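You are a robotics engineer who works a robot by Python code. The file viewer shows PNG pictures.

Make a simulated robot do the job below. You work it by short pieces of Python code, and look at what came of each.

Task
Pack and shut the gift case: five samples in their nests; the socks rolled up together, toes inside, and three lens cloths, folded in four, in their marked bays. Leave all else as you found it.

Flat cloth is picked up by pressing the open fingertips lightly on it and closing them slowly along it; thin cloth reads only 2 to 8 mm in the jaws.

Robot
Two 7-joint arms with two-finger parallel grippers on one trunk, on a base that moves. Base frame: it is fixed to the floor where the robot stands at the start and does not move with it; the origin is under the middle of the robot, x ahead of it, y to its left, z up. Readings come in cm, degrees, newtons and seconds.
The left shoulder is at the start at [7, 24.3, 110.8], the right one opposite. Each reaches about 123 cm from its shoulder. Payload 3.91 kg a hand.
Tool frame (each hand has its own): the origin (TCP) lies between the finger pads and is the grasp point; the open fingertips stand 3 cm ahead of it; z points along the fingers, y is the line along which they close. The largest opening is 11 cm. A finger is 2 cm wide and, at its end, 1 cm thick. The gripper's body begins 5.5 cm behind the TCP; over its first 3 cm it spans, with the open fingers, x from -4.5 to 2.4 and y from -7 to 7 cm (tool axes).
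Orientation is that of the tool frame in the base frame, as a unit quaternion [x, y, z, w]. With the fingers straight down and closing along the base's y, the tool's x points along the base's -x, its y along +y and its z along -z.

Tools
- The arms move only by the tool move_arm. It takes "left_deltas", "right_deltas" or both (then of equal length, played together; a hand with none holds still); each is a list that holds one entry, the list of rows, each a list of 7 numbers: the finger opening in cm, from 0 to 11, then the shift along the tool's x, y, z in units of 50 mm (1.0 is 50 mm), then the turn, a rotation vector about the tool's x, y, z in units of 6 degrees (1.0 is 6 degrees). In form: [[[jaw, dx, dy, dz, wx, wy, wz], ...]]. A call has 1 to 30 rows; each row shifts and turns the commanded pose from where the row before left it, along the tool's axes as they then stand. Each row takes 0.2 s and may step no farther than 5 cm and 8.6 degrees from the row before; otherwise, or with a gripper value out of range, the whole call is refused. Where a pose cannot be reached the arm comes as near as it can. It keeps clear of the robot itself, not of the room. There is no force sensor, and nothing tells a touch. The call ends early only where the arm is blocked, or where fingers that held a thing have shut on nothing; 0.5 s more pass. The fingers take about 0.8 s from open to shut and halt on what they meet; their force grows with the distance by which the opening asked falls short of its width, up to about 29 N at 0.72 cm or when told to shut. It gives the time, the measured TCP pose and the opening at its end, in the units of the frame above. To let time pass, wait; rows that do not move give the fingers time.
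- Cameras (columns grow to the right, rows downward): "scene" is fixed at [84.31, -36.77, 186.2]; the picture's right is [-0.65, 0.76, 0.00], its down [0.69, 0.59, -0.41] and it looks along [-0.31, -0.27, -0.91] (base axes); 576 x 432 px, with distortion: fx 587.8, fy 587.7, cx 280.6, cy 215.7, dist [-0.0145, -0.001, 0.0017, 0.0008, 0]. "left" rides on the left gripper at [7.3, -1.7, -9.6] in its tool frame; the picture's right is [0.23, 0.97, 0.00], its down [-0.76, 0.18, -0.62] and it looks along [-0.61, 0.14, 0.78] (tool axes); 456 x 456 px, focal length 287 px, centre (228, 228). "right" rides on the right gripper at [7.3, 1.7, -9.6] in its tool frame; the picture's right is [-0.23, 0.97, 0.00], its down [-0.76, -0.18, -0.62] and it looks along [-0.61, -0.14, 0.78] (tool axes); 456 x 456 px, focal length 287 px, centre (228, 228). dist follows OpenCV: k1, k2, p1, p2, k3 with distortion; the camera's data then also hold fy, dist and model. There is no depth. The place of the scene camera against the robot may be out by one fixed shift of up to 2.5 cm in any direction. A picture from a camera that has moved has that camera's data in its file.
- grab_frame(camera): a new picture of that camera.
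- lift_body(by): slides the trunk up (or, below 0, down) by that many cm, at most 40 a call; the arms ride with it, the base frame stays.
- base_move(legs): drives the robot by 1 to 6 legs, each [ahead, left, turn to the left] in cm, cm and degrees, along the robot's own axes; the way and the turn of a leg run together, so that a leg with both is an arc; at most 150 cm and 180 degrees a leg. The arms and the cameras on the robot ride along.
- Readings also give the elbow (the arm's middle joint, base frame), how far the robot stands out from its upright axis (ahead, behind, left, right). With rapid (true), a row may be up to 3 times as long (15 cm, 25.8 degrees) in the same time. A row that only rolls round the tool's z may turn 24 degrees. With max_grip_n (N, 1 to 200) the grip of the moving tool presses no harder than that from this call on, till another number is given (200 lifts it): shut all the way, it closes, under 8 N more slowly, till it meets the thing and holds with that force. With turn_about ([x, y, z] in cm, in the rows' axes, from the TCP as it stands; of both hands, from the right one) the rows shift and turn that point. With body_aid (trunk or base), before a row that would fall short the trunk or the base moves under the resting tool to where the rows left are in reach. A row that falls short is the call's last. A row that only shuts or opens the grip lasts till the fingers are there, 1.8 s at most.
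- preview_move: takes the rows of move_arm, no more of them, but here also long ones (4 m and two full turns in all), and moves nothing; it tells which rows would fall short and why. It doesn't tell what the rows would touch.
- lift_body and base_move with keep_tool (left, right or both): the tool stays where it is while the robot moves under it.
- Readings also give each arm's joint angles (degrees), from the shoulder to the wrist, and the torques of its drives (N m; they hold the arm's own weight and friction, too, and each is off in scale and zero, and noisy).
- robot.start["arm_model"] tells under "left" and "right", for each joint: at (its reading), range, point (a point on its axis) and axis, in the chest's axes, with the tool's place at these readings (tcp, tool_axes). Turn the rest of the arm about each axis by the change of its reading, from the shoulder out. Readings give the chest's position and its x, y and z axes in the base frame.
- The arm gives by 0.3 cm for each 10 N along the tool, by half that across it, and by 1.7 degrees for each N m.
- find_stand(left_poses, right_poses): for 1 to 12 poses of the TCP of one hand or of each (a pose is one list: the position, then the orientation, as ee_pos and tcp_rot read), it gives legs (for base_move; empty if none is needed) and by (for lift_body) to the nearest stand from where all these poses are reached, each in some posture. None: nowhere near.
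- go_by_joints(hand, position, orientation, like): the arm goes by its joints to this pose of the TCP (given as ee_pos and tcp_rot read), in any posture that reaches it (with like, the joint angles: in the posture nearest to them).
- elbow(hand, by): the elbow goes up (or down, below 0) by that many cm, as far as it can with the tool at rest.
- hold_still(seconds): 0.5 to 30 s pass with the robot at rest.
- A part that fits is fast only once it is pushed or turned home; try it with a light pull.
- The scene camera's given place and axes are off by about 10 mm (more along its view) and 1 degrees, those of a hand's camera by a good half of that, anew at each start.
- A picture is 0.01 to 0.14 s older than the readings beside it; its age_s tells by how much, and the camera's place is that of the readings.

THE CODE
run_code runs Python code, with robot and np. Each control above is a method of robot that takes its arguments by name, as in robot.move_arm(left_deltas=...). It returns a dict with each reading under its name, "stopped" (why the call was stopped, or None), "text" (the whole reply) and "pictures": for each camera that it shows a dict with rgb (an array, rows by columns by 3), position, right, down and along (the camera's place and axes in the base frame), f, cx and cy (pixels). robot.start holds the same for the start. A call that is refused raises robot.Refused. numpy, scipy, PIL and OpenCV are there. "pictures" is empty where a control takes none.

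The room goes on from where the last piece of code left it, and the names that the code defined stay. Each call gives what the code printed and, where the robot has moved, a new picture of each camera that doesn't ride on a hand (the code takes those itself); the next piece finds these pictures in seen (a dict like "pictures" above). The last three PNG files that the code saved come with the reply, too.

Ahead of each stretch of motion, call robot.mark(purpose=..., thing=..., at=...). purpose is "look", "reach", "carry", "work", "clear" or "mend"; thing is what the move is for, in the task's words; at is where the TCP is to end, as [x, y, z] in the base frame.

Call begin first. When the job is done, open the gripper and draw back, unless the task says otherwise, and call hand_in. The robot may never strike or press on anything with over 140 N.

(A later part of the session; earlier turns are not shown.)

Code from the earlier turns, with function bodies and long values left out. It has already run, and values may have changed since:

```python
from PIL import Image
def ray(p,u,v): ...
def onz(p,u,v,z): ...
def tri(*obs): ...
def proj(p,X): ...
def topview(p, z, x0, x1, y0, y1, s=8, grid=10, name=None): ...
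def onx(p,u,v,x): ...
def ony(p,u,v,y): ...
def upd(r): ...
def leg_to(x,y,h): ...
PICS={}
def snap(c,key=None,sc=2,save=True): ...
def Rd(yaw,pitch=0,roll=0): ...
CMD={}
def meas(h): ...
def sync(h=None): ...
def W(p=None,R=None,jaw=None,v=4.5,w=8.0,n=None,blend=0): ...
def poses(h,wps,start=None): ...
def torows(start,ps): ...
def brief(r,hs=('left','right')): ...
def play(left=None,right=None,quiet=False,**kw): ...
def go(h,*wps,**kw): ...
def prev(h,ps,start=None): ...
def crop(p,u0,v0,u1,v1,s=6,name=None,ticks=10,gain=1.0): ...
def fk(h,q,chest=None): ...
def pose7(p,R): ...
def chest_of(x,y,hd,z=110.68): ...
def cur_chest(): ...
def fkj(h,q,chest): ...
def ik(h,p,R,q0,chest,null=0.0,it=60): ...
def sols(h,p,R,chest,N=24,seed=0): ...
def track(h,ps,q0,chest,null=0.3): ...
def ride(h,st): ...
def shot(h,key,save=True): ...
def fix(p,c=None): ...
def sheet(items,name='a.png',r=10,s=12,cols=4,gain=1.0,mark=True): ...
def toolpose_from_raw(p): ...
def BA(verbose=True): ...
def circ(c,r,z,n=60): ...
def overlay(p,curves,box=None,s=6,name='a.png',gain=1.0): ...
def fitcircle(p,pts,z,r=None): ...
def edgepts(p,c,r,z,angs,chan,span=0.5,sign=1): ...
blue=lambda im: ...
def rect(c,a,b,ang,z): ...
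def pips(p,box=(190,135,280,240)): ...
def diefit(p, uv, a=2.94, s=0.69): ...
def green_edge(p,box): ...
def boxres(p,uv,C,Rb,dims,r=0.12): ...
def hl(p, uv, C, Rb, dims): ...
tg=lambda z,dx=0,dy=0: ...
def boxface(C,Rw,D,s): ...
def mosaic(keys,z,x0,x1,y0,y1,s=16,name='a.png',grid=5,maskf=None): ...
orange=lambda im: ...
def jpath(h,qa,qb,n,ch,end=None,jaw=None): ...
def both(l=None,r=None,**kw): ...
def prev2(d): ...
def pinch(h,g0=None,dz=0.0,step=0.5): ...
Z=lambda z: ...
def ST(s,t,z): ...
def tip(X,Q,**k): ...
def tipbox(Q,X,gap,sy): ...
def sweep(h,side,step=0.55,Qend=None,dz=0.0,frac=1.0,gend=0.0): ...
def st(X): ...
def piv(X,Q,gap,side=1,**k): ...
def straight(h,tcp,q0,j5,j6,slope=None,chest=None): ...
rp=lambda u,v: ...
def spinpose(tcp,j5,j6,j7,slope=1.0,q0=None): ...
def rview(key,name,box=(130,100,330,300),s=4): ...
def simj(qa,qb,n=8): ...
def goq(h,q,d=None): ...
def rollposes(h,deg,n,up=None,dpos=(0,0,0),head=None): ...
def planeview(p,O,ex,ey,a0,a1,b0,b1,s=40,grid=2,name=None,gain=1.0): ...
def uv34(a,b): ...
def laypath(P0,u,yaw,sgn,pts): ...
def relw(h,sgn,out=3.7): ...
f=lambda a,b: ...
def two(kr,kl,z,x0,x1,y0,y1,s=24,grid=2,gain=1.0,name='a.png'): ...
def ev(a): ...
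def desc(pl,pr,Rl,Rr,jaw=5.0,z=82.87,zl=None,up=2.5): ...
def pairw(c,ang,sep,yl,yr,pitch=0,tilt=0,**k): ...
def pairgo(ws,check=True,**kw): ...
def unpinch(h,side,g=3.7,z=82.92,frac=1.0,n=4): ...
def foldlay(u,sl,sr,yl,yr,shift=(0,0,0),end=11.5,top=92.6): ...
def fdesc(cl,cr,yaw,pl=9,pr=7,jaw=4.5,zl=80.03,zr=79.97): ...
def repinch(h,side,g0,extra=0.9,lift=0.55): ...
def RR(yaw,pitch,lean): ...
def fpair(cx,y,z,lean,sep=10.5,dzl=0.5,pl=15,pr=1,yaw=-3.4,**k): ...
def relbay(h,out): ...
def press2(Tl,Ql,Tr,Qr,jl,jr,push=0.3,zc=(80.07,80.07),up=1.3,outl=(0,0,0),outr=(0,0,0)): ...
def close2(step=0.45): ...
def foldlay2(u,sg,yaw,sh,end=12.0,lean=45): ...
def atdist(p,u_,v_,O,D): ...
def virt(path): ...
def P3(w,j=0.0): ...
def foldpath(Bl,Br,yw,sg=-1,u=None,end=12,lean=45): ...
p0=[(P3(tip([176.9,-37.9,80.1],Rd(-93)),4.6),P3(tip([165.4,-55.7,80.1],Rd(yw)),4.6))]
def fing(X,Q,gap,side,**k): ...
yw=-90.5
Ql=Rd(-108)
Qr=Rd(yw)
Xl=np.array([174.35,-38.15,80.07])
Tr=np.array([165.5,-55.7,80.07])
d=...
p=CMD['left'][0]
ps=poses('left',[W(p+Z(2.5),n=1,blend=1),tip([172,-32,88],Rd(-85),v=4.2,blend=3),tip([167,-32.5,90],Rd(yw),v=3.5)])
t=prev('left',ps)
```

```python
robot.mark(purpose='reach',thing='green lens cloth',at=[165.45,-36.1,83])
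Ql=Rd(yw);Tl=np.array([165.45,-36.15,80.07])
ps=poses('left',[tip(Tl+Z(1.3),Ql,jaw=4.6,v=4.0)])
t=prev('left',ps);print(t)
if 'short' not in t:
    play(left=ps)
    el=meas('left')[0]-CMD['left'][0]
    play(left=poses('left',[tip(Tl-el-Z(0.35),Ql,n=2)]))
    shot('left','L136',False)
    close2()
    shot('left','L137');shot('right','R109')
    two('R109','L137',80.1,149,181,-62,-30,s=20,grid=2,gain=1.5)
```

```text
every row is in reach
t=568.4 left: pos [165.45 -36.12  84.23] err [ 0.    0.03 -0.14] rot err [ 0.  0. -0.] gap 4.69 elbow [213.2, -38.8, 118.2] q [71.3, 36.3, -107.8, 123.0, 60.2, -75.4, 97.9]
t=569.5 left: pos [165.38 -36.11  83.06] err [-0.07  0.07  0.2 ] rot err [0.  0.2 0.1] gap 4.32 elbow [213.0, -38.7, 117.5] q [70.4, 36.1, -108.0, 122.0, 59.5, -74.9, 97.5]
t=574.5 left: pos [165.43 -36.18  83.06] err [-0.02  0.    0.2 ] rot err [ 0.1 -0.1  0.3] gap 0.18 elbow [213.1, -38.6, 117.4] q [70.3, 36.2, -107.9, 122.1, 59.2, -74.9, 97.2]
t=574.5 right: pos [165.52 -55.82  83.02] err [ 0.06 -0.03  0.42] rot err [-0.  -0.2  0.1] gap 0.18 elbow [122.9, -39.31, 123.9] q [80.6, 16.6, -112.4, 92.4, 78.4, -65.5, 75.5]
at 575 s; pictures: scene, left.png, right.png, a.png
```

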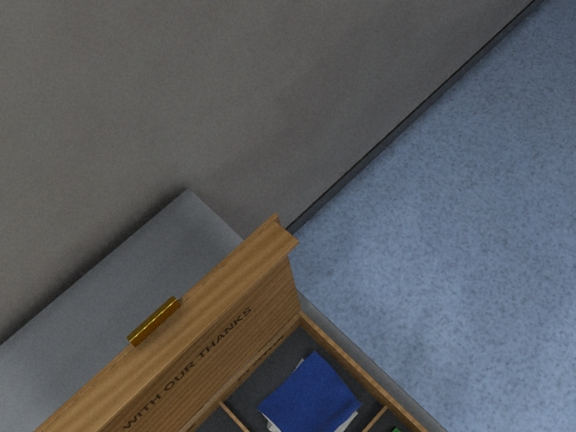

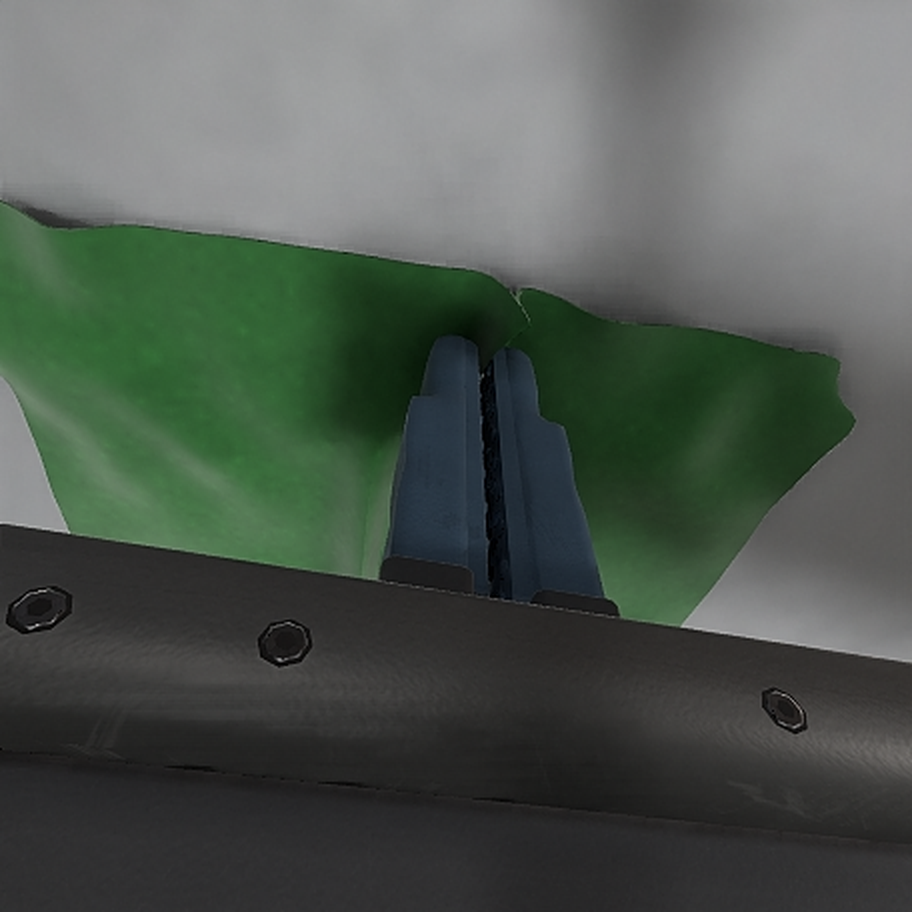

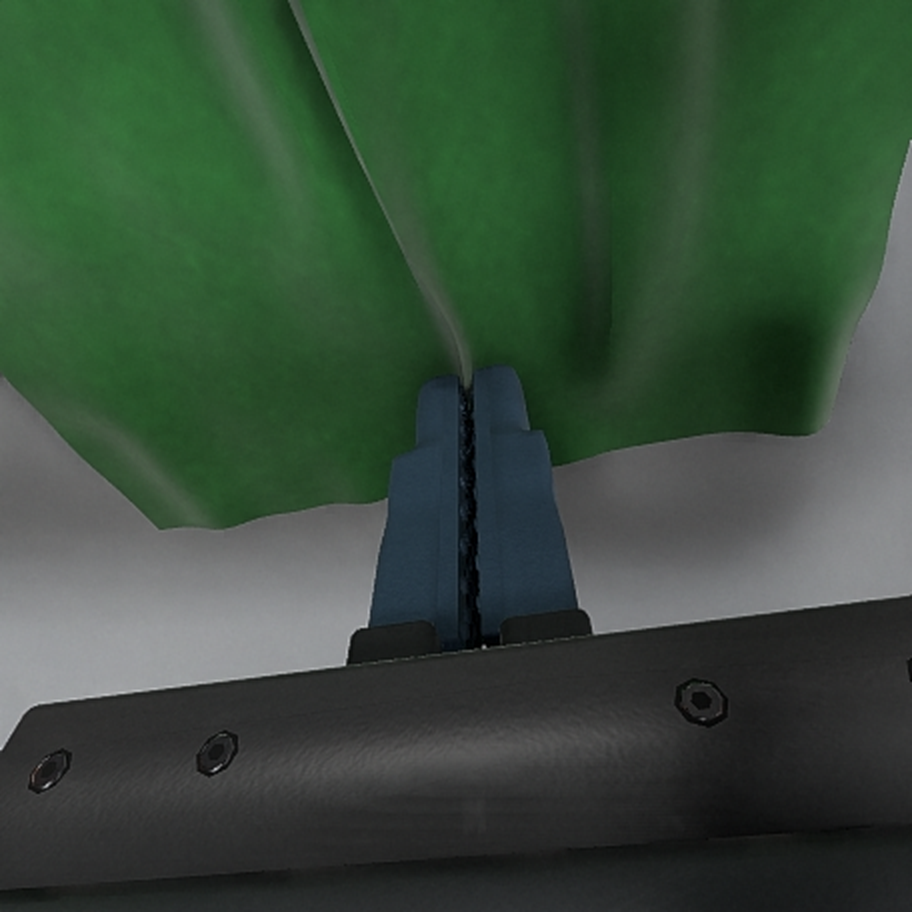

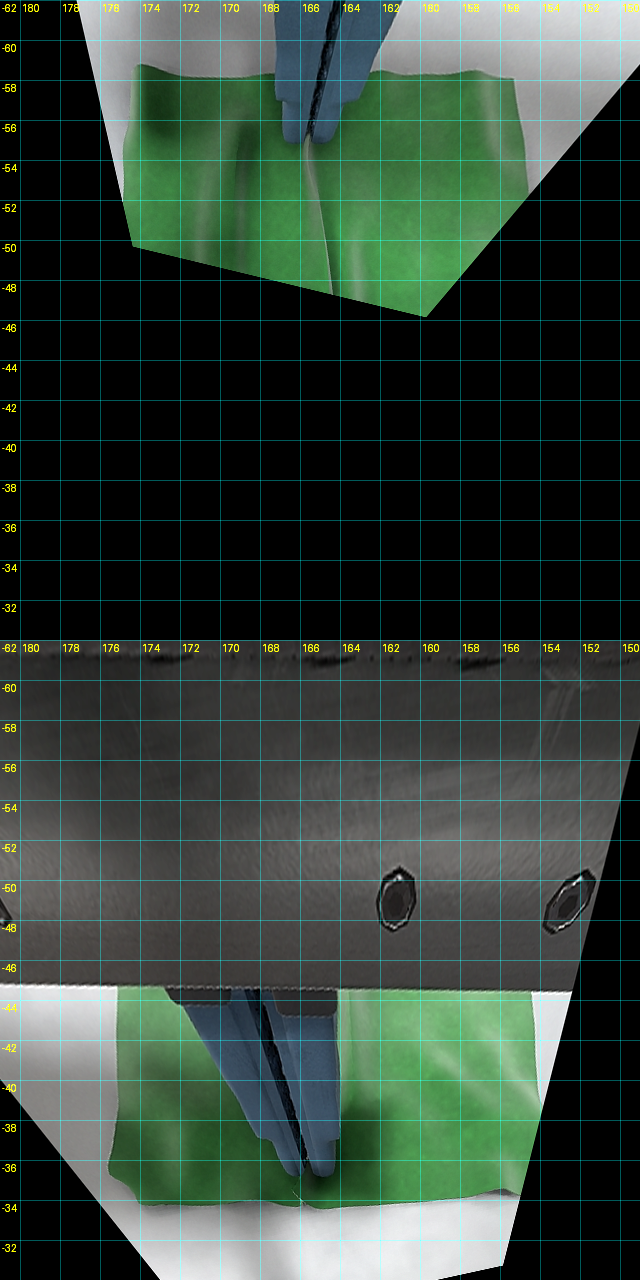

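```python
robot.mark(purpose='work',thing='green lens cloth',at=[156,-46,83])
FD=foldlay2(ev(yw-90),-1,yw,(4.5,0,0))
t=prev2(FD);print(t)
zs=[round(float(p[0][2]),1) for p in FD['left']];print(zs,[round(float(p[0][0]),1) for p in FD['left']])
k=int(np.argmax(zs))+1;print(k)
if 'short' not in t:
    play(left=FD['left'][:k],right=FD['right'][:k])
    shot('left','L138');shot('right','R110')
```

```text
every row is in reach
[84.3, 86.4, 89.3, 92.2, 94.8, 96.0, 95.7, 95.0, 94.0, 93.0, 91.6, 90.1, 88.5, 87.0, 85.7, 84.5, 83.3] [165.4, 165.5, 165.6, 165.7, 166.1, 168.0, 171.3, 171.8, 170.0, 168.2, 166.4, 164.6, 162.9, 161.1, 159.4, 157.6, 155.8]
6
t=576.8 left: pos [168.13 -36.12  95.82] err [ 0.11  0.07 -0.14] rot err [ 0.2 -0.   0.1] gap 0.18 elbow [217.1, -38.3, 124.9] q [78.7, 41.3, -103.1, 131.3, 69.2, -80.6, 97.4]
t=576.8 right: pos [168.13 -55.73  96.07] err [0.1  0.07 0.11] rot err [ 0.2 -0.   0.1] gap 0.18 elbow [122.6, -40.2, 131.3] q [88.1, 16.9, -107.6, 98.1, 84.9, -72.3, 77.6]
at 577 s; pictures: scene, left.png, right.png
```

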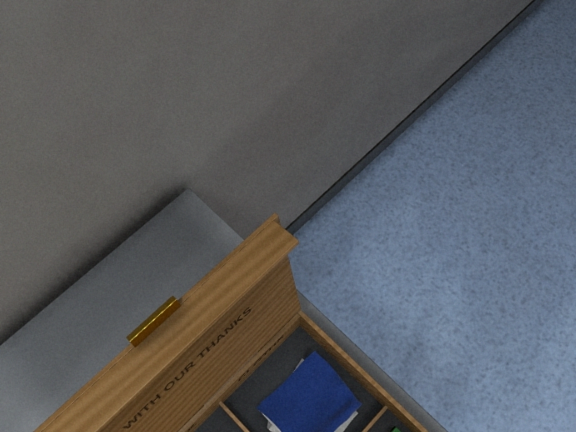

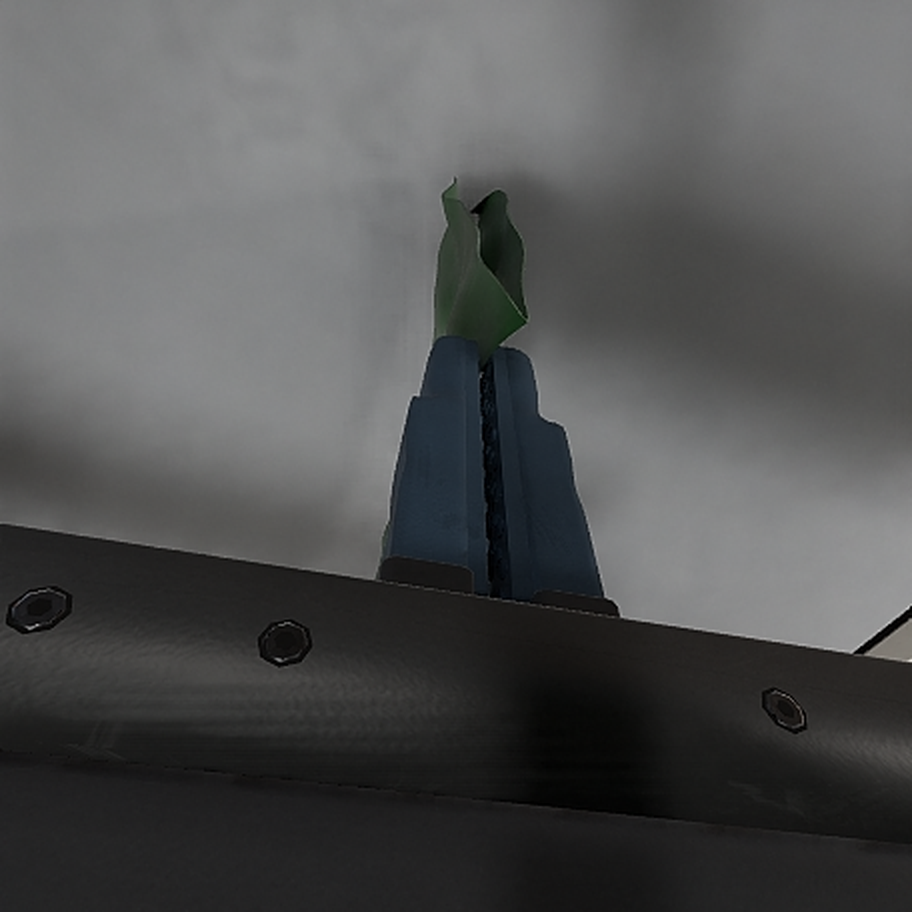

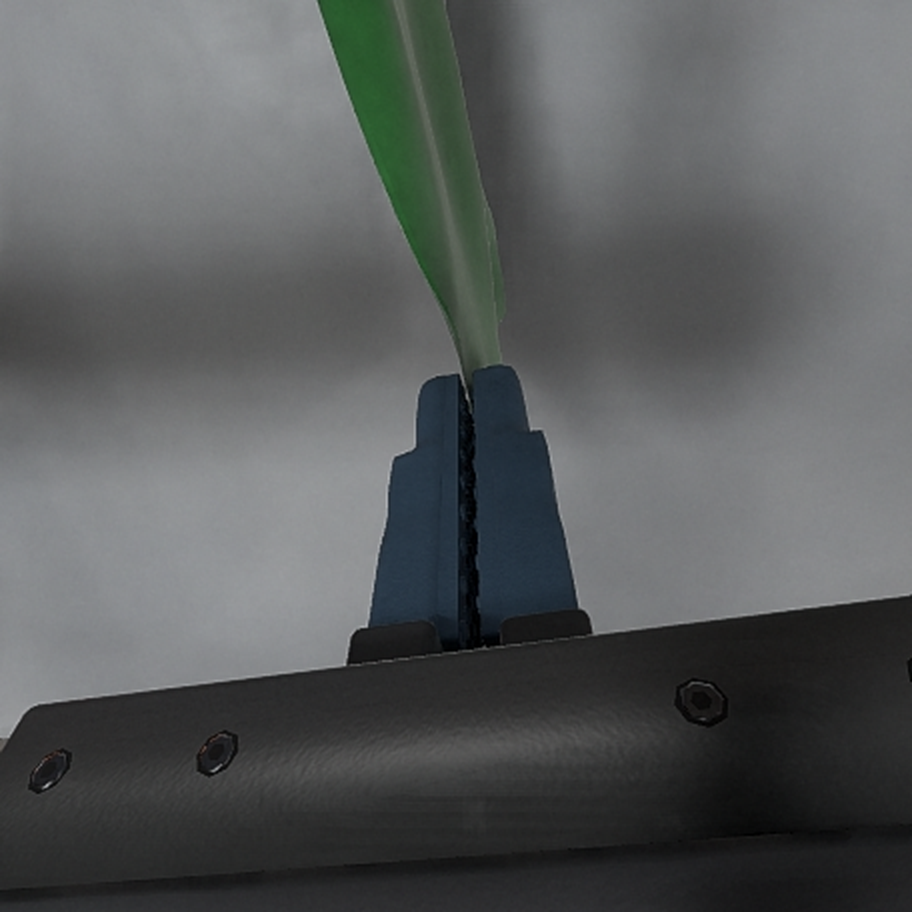

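```python
play(left=FD['left'][k:],right=FD['right'][k:])
shot('left','L139');shot('right','R111')
```

```text
t=580.7 left: pos [155.77 -35.96  83.19] err [-0.06  0.1  -0.13] rot err [0.  0.1 0.1] gap 0.18 elbow [184.8, -46.2, 121.8] q [79.2, 5.1, -120.9, 101.6, 84.5, -104.8, 107.5]
t=580.7 right: pos [155.81 -55.65  83.43] err [-0.03  0.02  0.11] rot err [-0.1  0.2 -0.1] gap 0.18 elbow [105.3, -25.5, 113.8] q [63.6, 38.8, -93.5, 96.1, 103.9, -39.2, 34.0]
at 581 s; pictures: scene, left.png, right.png
```

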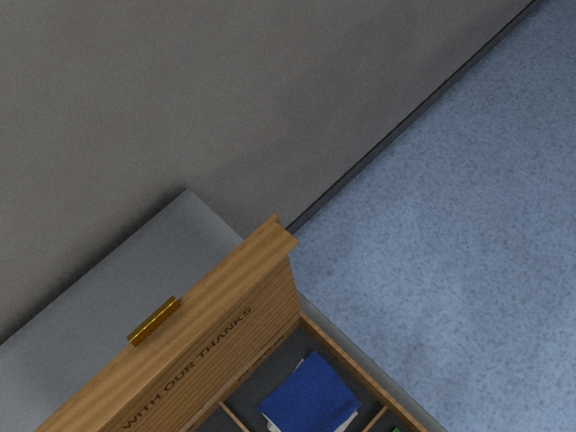

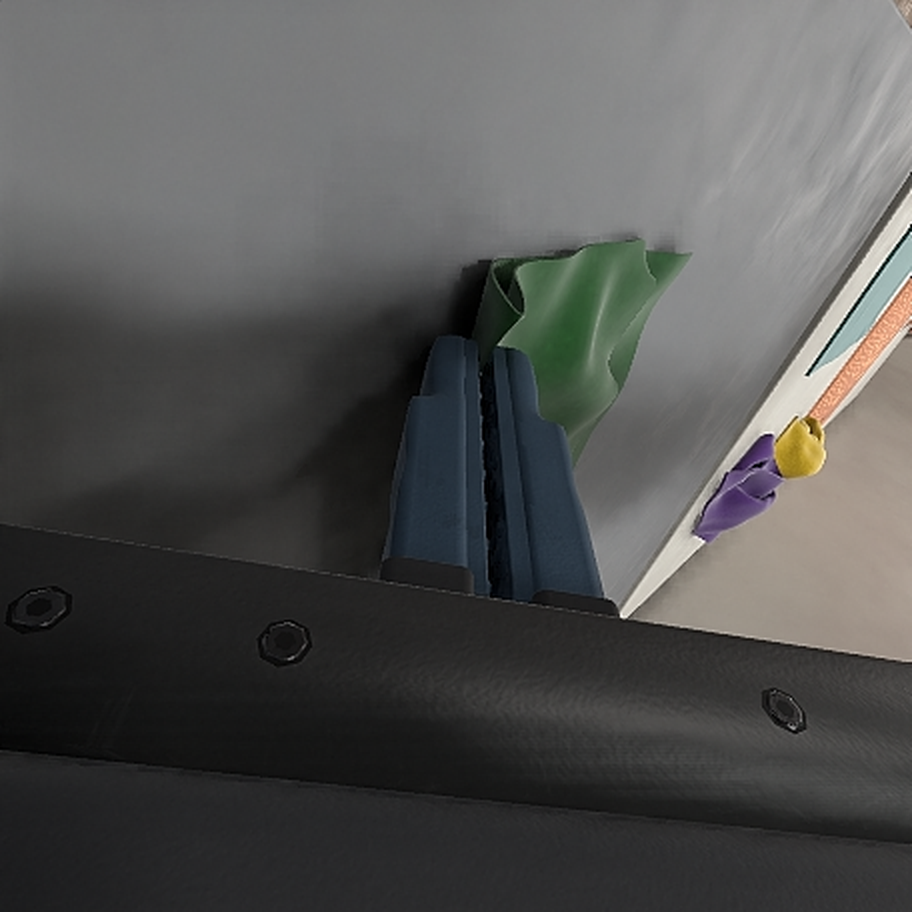

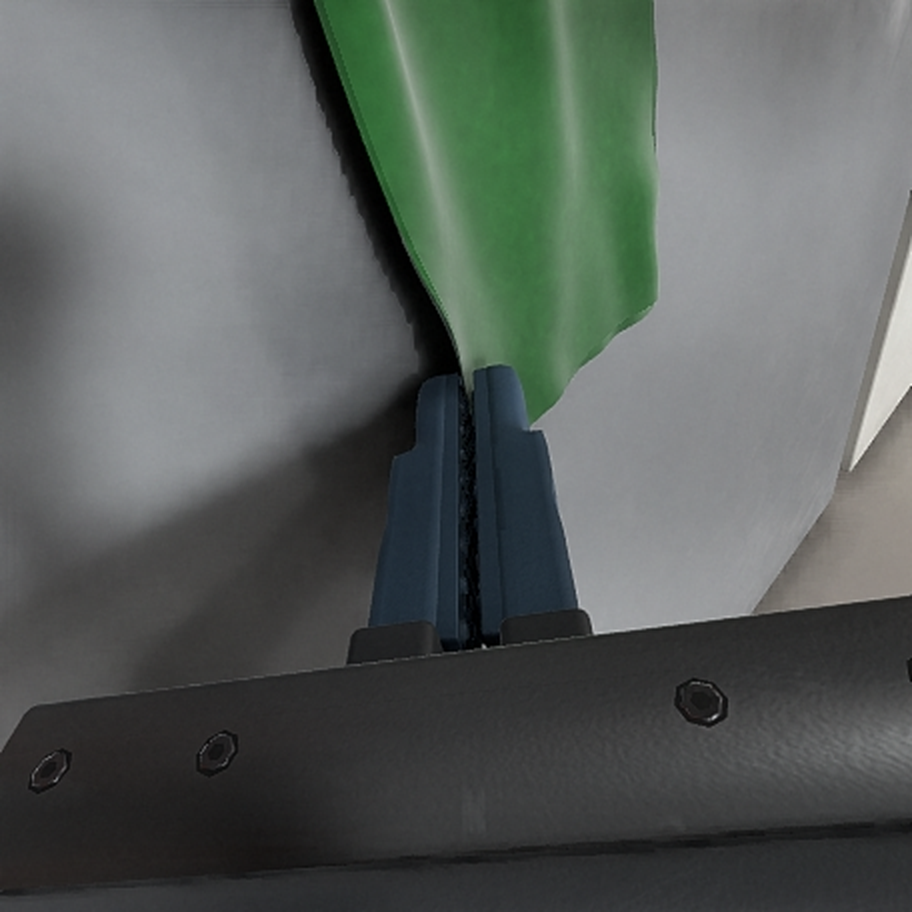

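```python
robot.mark(purpose='clear',thing='green lens cloth',at=[171,-46,94])
wl,pl=relw('left',-1,out=3.9);wr,pr=relw('right',-1,out=-3.9)
print(pl,pr)
wl+=[W(pl+[1.0,0.5,5],Rd(-95,0,-36),v=3.5,blend=3),tip([168,-36,91],Rd(-130,0,-8),jaw=4.2,v=4.2,blend=4),tip([172,-46,91],Rd(179.5),jaw=4.2,v=4.2)]
wr+=[W(pr+[-0.5,-0.5,5],Rd(-85,0,-36),v=3.5,blend=3),tip([152,-57,91],Rd(-50,0,-8),jaw=4.2,v=4.2,blend=4),tip([153,-46,91],Rd(-0.5,9),jaw=4.2,v=4.2)]
d=both(wl,wr);t=prev2(d);print(t,len(d['left']))
if 'short' not in t:
    play(**d)
    shot('left','L140');shot('right','R112')
    two('R112','L140',80.3,152,176,-62,-30,s=20,grid=2,gain=1.5)
```

```text
[155.96931282 -32.15784389  85.12444264] [155.91124584 -59.56754689  85.12444264]
every row is in reach 18
t=584.9 left: pos [171.99 -45.91  93.92] err [-0.01  0.09 -0.08] rot err [-0.   0.  -0.2] gap 4.19 elbow [215.9, -39.8, 137.3] q [97.1, 39.4, -123.6, 121.3, 78.4, -62.4, -1.8]
t=584.9 right: pos [152.53 -45.94  94.06] err [-0.    0.06  0.1 ] rot err [-0.  -0.3 -0. ] gap 4.21 elbow [104.4, -29.5, 128.9] q [84.9, 39.2, -108.2, 117.6, 78.0, -64.0, -14.6]
at 585 s; pictures: scene, left.png, right.png, a.png
```

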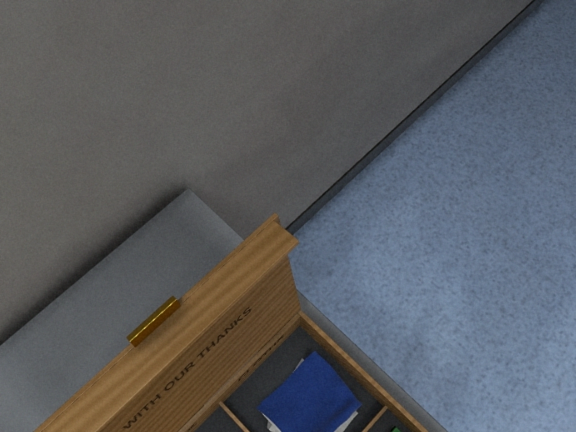

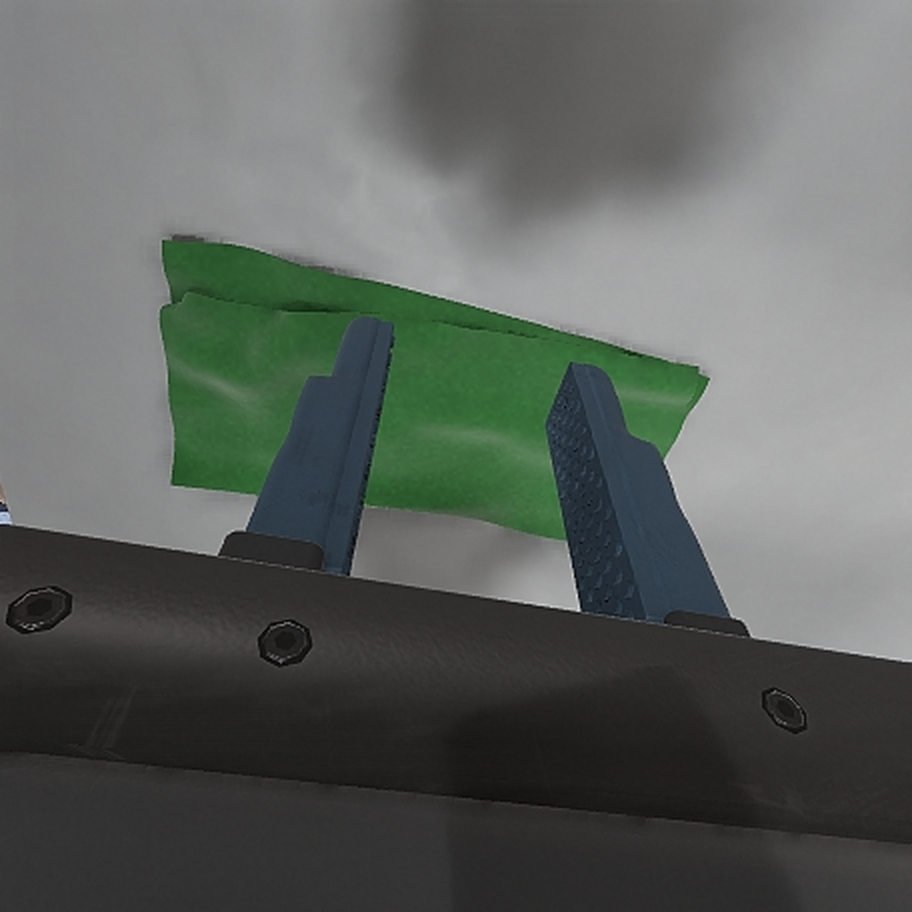

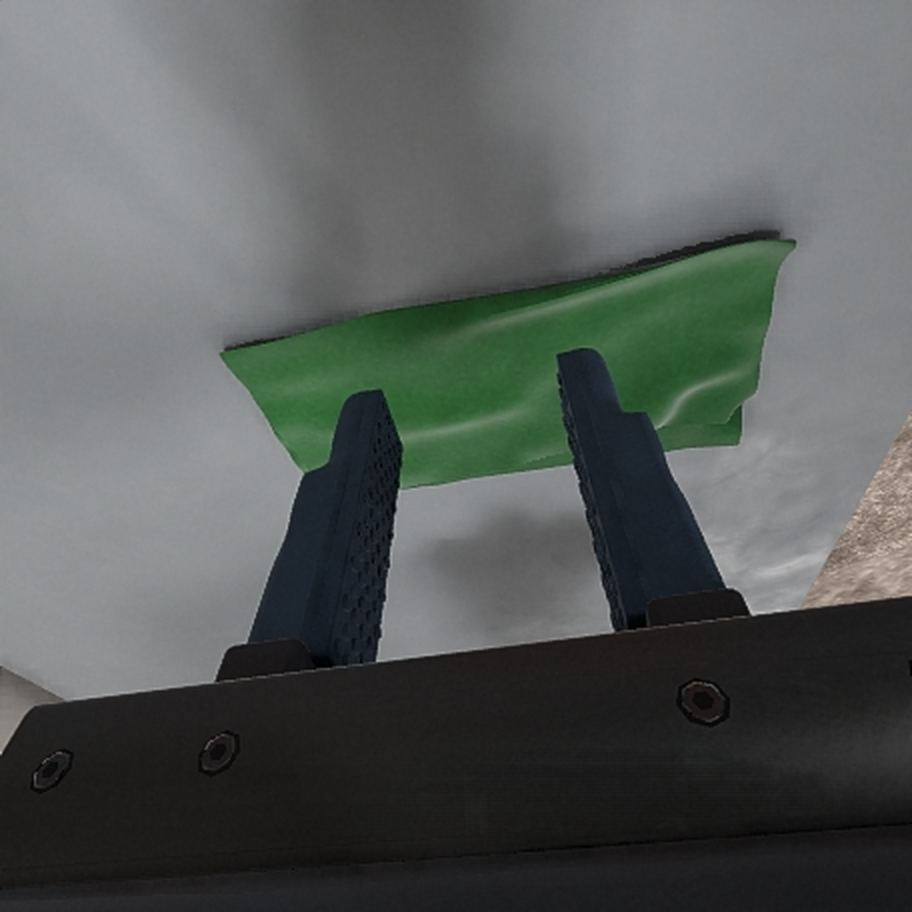

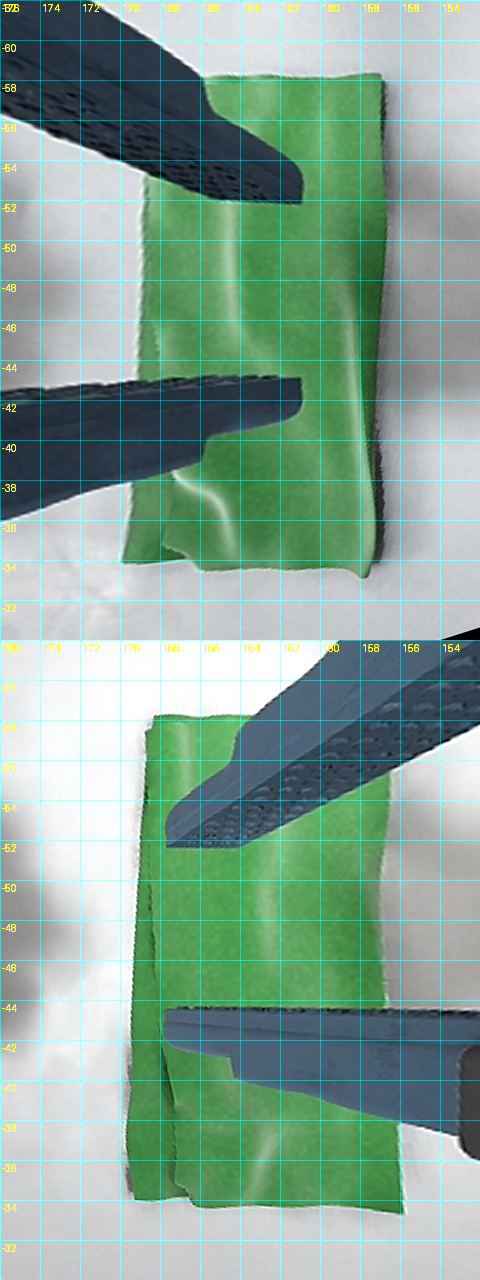

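```python
two('R112','L140',80.15,164,172,-53,-39,s=45,grid=1,gain=1.7)
a=Image.open('a.png');w,h=a.size
im=Image.new('RGB',(w*2,h//2));im.paste(a.crop((0,0,w,h//2)),(0,0));im.paste(a.crop((0,h//2,w,h)),(w,0));im.resize((w*4//2*3//2,h//2*3//2)).save('a.png')
R=PICS['R112'];L=PICS['L140']
print('corners', onz(L,163/2,240/2,80.1),onz(L,709/2,377/2,80.1),onz(R,221/2,353/2,80.4),onz(R,795/2,243/2,80.6))
print(tri((R,795/2,243/2),(L,173/2,485/2)),tri((R,740/2,444/2),(L,163/2,240/2)))
```

```text
corners [169.18396479 -33.95157441  80.1       ] [168.26405945 -58.25427418  80.1       ] [156.88945389 -58.14244408  80.4       ] [157.52774105 -33.29517879  80.6       ]
(array([156.95, -33.81,  81.43]), [0.07, 0.07]) (array([169.38, -34.05,  80.62]), [0.11, 0.11])
at 585 s; pictures: a.png
```

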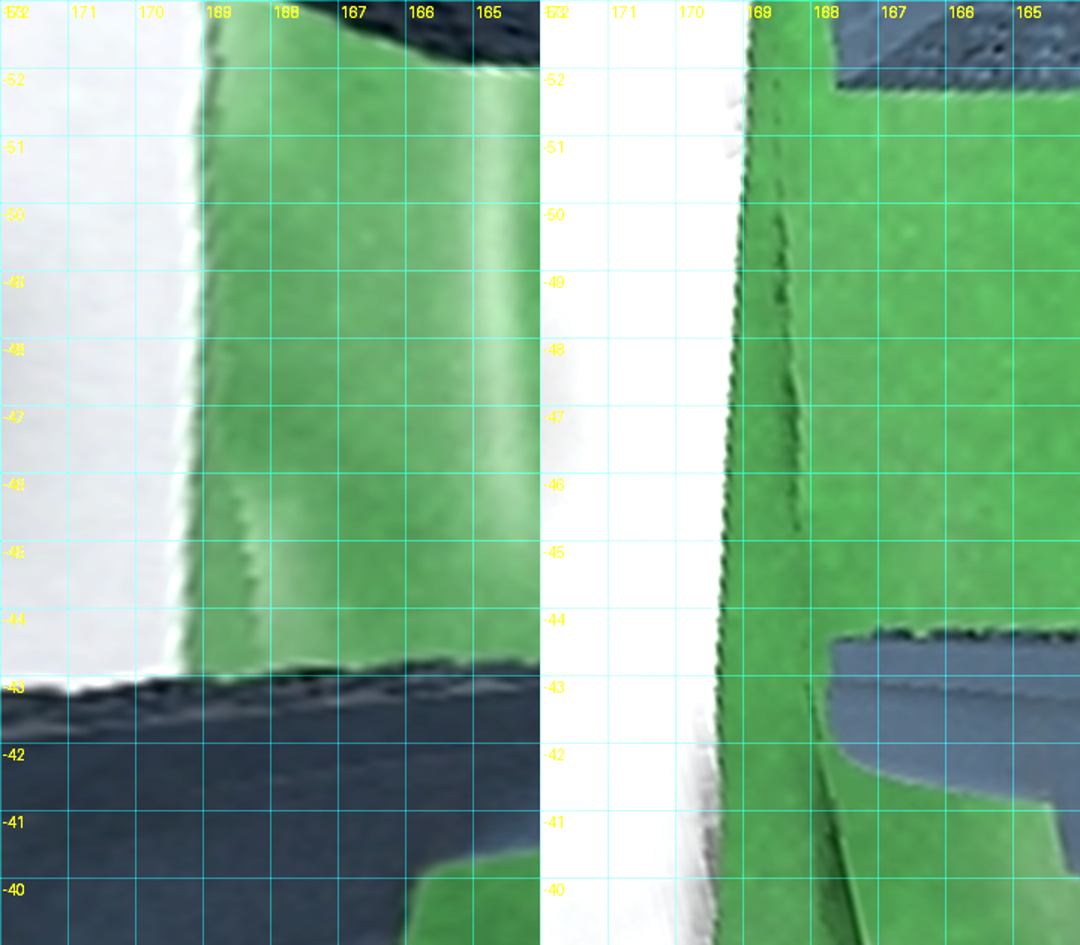

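```python
robot.mark(purpose='reach',thing='green lens cloth',at=[169.2,-46,83])
r=press2([169.2,-45.95],Rd(182),[158.15,-45.95],Rd(-0.5,9),4.2,4.2,push=0.3,zc=(80.07,80.3),up=1.5)
if r is not None:
    shot('left','L141');shot('right','R113')
```

```text
err [ 0.   0.  -0.1] [-0.   -0.09  0.07]
t=587.5 left: pos [169.17 -45.96  83.07] err [-0.03 -0.01  0.2 ] rot err [ 0.  -0.   0.2] gap 4.19 elbow [211.0, -42.4, 130.1] q [88.0, 33.6, -125.1, 113.6, 71.4, -58.0, 3.3]
t=587.5 right: pos [157.68 -45.91  83.2 ] err [-0.   -0.06  0.3 ] rot err [-0.  -0.2 -0. ] gap 4.19 elbow [110.2, -32.7, 122.0] q [77.3, 31.6, -110.9, 109.9, 70.5, -59.5, -11.2]
at 587 s; pictures: scene, left.png, right.png
```

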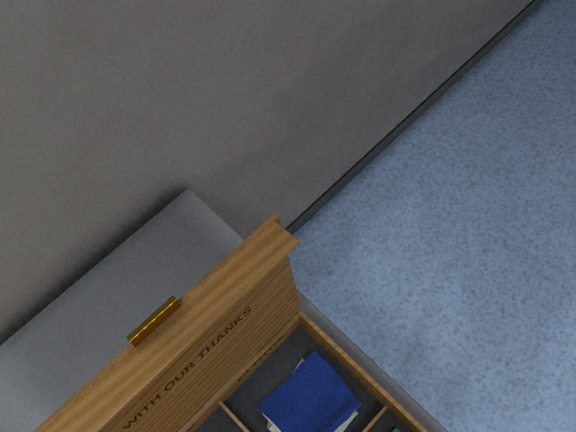

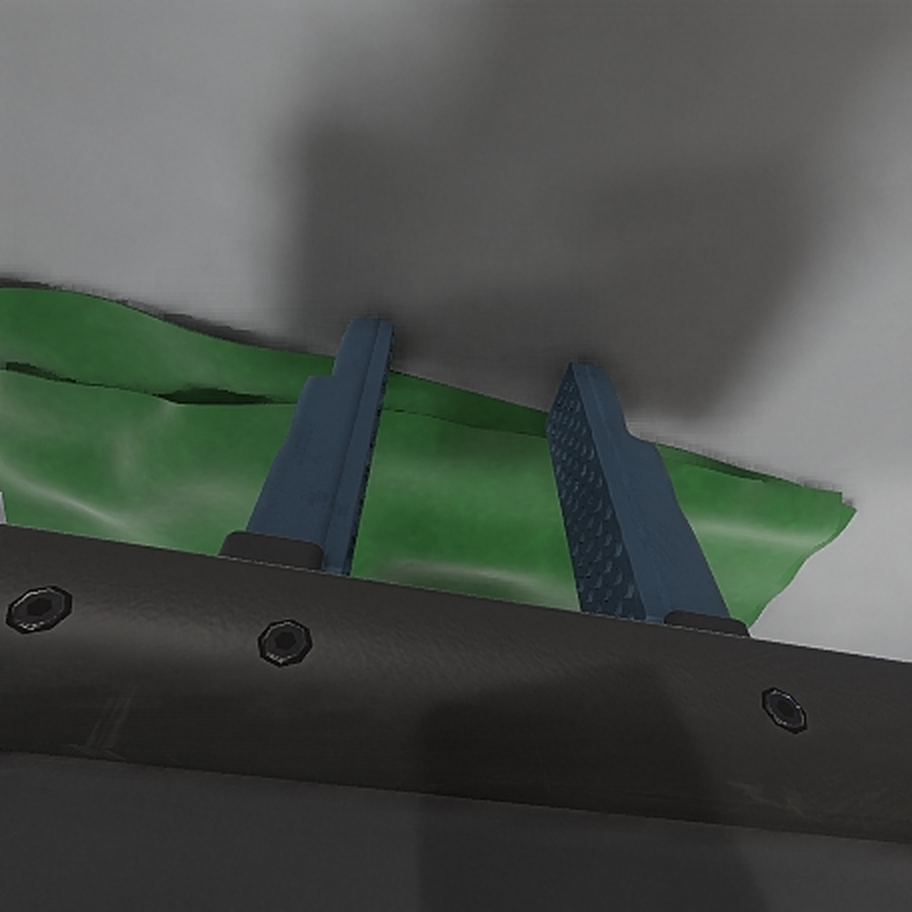

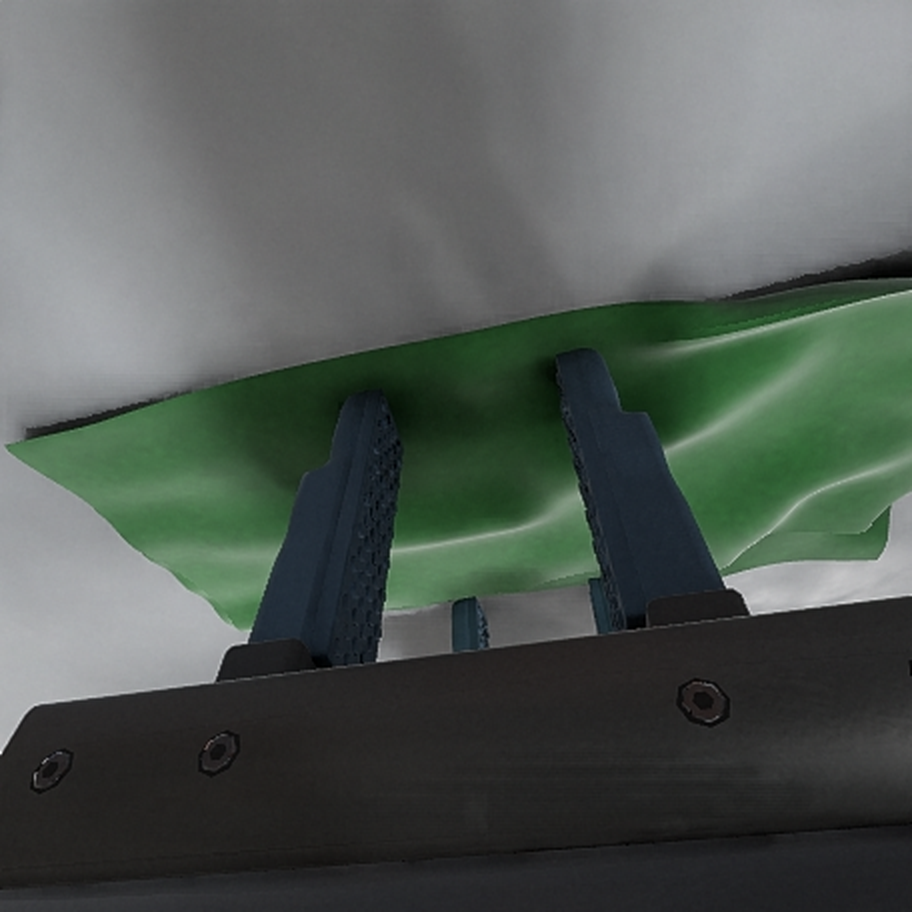

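```python
robot.mark(purpose='work',thing='green lens cloth',at=[169.2,-46,87.5])
close2()
shot('left','L142');shot('right','R114')
```

```text
t=594.8 left: pos [169.12 -45.95  83.07] err [-0.08  0.    0.2 ] rot err [ 0.1 -0.1  0.1] gap 0.0 elbow [211.1, -42.4, 130.0] q [87.9, 33.6, -124.9, 113.6, 71.4, -58.1, 3.3]
t=594.8 right: pos [157.73 -45.96  83.2 ] err [ 0.05 -0.11  0.3 ] rot err [-0.2  0.1 -0.1] gap 0.37 elbow [110.4, -32.8, 122.0] q [77.4, 31.4, -110.9, 109.7, 70.8, -59.7, -11.6]
at 595 s; pictures: scene, left.png, right.png
```

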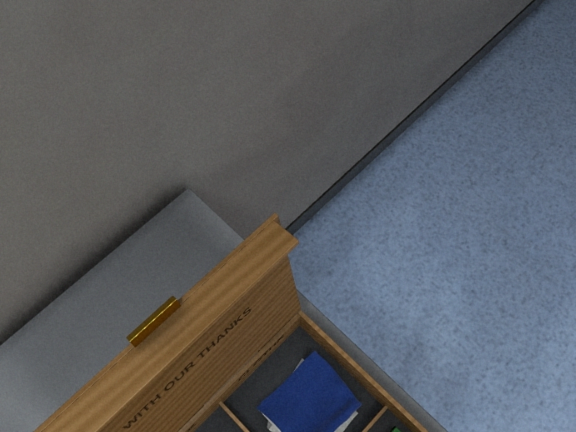

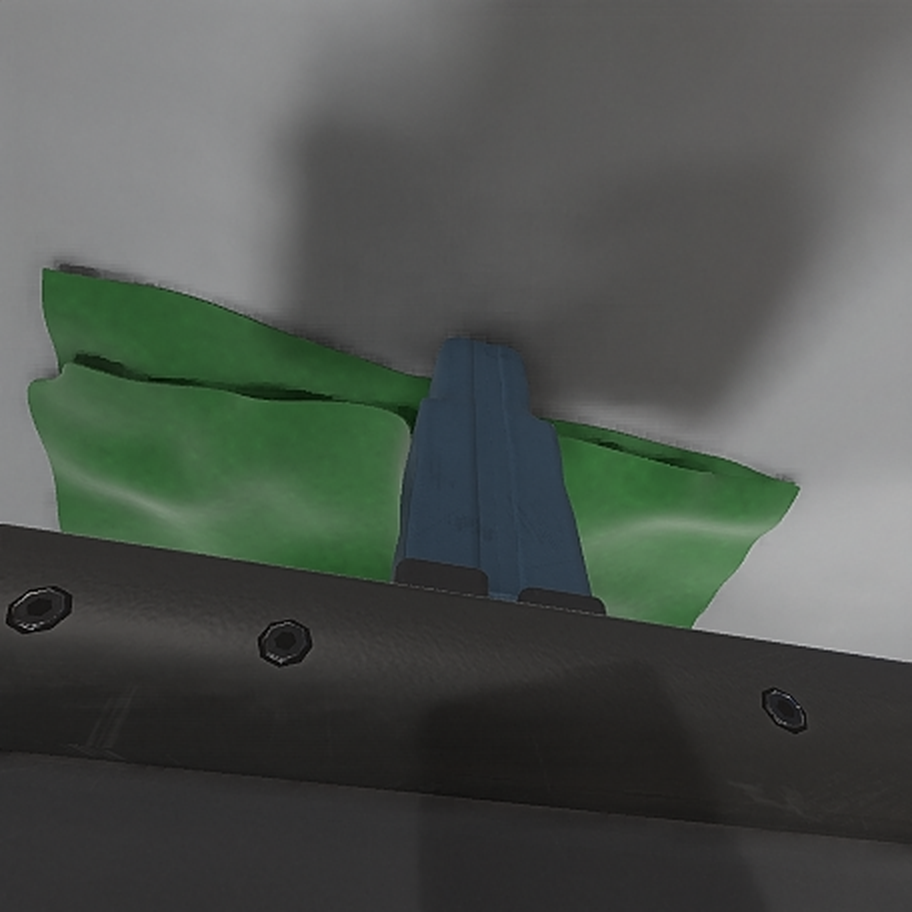

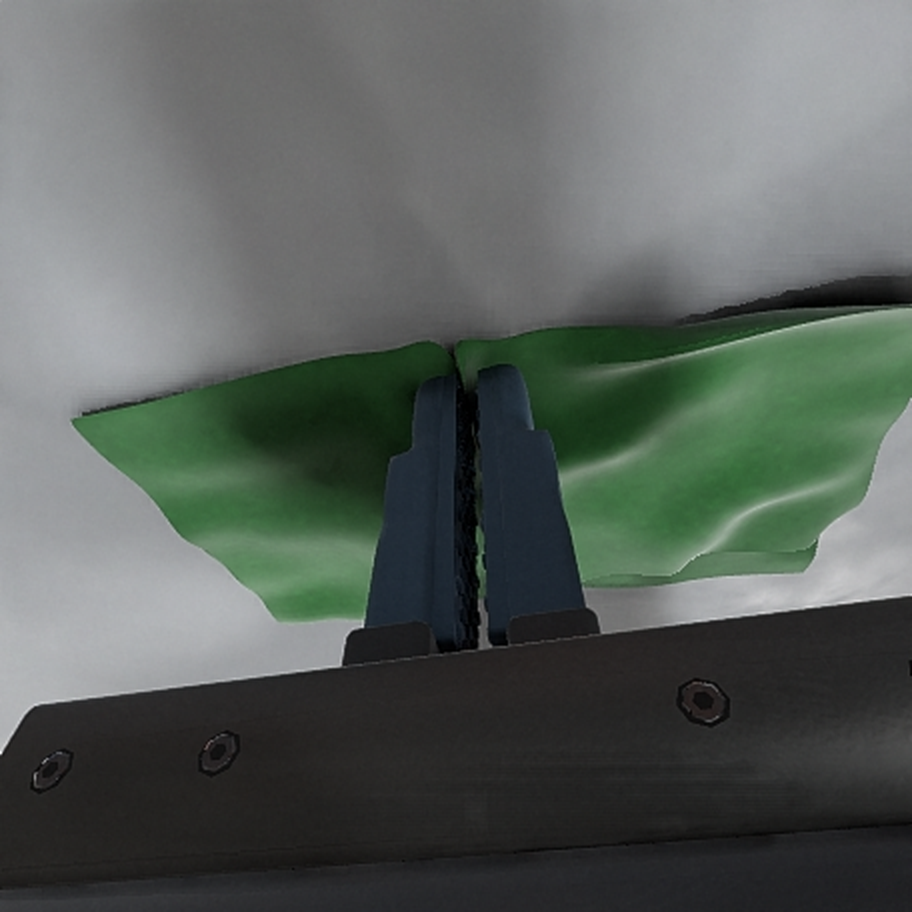

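```python
robot.mark(purpose='mend',thing='green lens cloth',at=[170,-46,85.5])
p,q,j=CMD['left']
ps=poses('left',[W(p+Z(0.9),n=1,blend=.3),W(p+[0.8,0,2.6],jaw=3.2,n=3)])
t=prev('left',ps);print(t)
if 'short' not in t:
    play(left=ps)
    shot('left','L143');shot('right','R115',False)
    crop(PICS['L143'],170,150,310,260,s=7,gain=2.0,name='a.png')
```

```text
every row is in reach
t=596.2 left: pos [170.02 -45.91  85.39] err [ 0.02  0.04 -0.08] rot err [ 0.  -0.   0.1] gap 3.15 elbow [212.3, -41.9, 131.7] q [89.9, 35.1, -124.9, 115.6, 72.4, -58.9, 2.9]
at 596 s; pictures: scene, left.png, a.png
```

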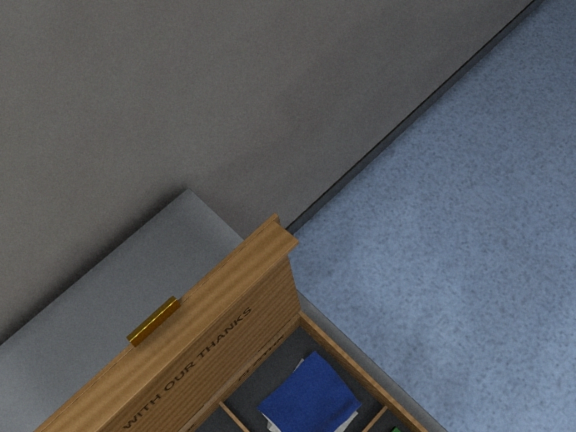

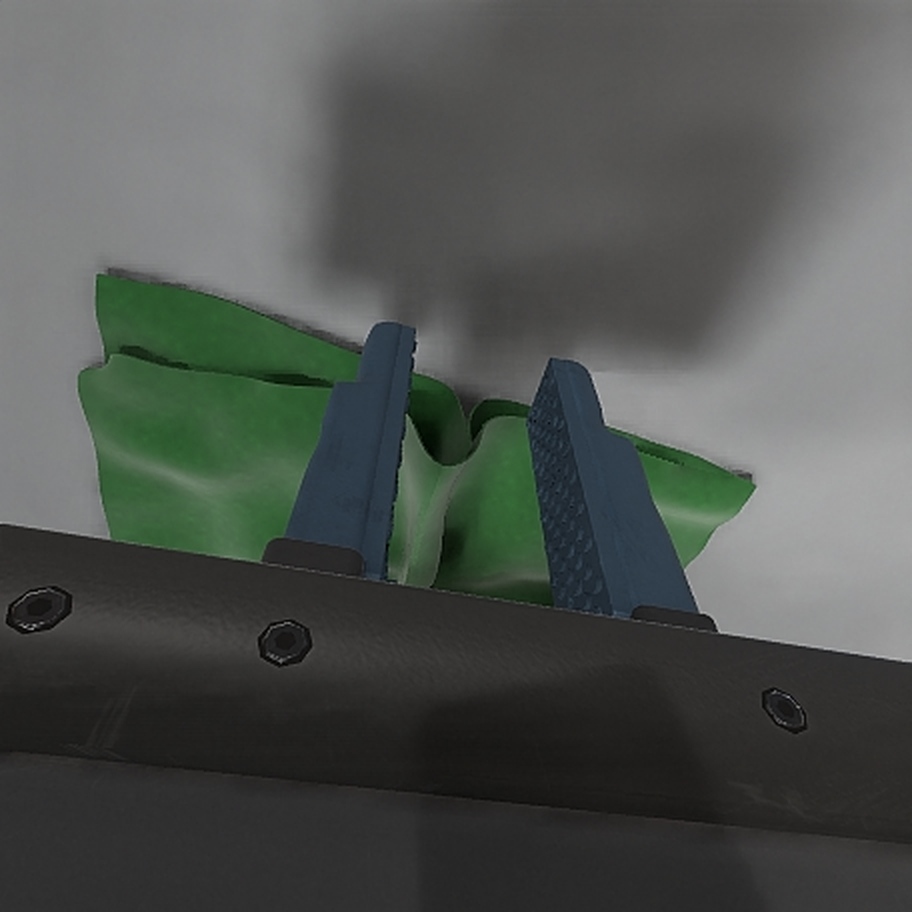

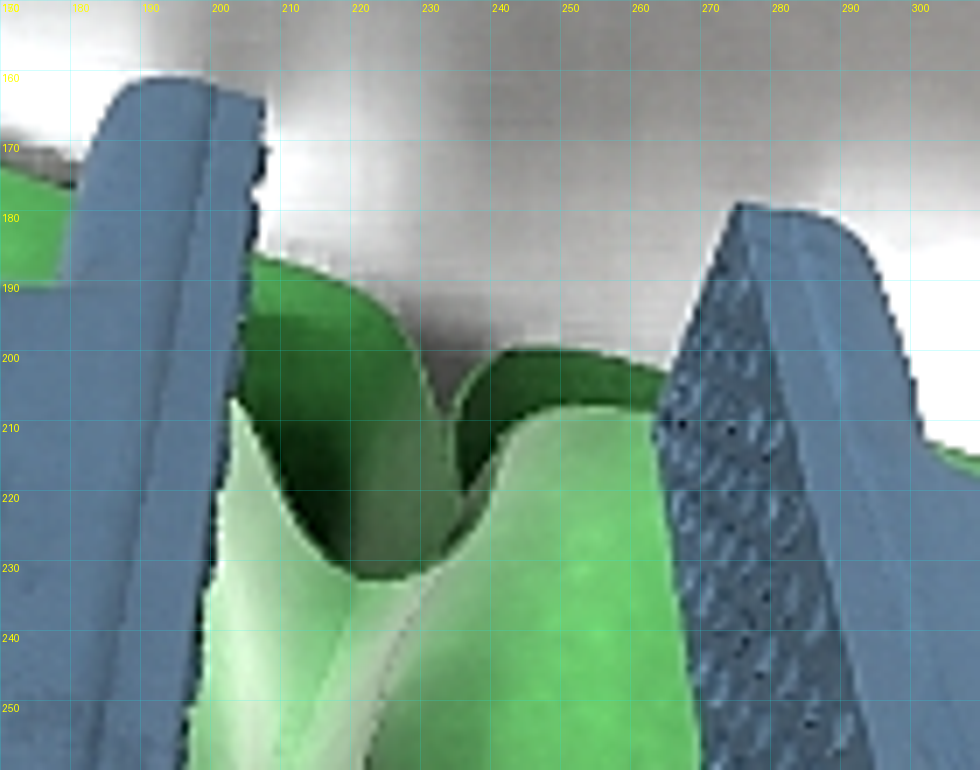

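```python
L=PICS['L143']
for nm,u,v in(('front edge',210,187),('f2',224,193),('back edge',245,199.7),('b2',260,201),('neck',233,209),('inner apex',235.5,221),('top apex',224,232.5),('top front',203,207),('top back',252,208)):
    print(nm,[onz(L,u,v,z).round(2)[:2].tolist() for z in(80.1,80.6,81.1,81.6,82.1,82.6)])
print(L['position'])
crop(PICS['R115'],190,150,300,330,s=5,gain=1.8,name='a.png')
```

```text
front edge [[168.43, -44.74], [168.73, -44.7], [169.02, -44.66], [169.31, -44.62], [169.61, -44.59], [169.9, -44.55]]
f2 [[168.25, -45.64], [168.55, -45.57], [168.85, -45.5], [169.15, -45.43], [169.45, -45.36], [169.75, -45.29]]
back edge [[168.13, -46.99], [168.43, -46.87], [168.73, -46.76], [169.04, -46.64], [169.34, -46.53], [169.64, -46.42]]
b2 [[168.28, -47.9], [168.58, -47.75], [168.87, -47.61], [169.17, -47.46], [169.47, -47.32], [169.77, -47.17]]
neck [[167.28, -46.47], [167.61, -46.37], [167.94, -46.27], [168.27, -46.18], [168.6, -46.08], [168.94, -45.98]]
inner apex [[166.42, -46.88], [166.78, -46.76], [167.14, -46.65], [167.5, -46.54], [167.86, -46.43], [168.22, -46.32]]
top apex [[165.29, -46.4], [165.69, -46.31], [166.09, -46.21], [166.49, -46.12], [166.89, -46.02], [167.29, -45.93]]
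top front [[166.93, -44.63], [167.28, -44.6], [167.62, -44.56], [167.96, -44.53], [168.31, -44.49], [168.65, -44.46]]
top back [[167.66, -47.59], [167.98, -47.45], [168.3, -47.32], [168.61, -47.18], [168.93, -47.05], [169.25, -46.91]]
[177.06301809 -43.61859882  94.83202774]
at 596 s; pictures: a.png
```

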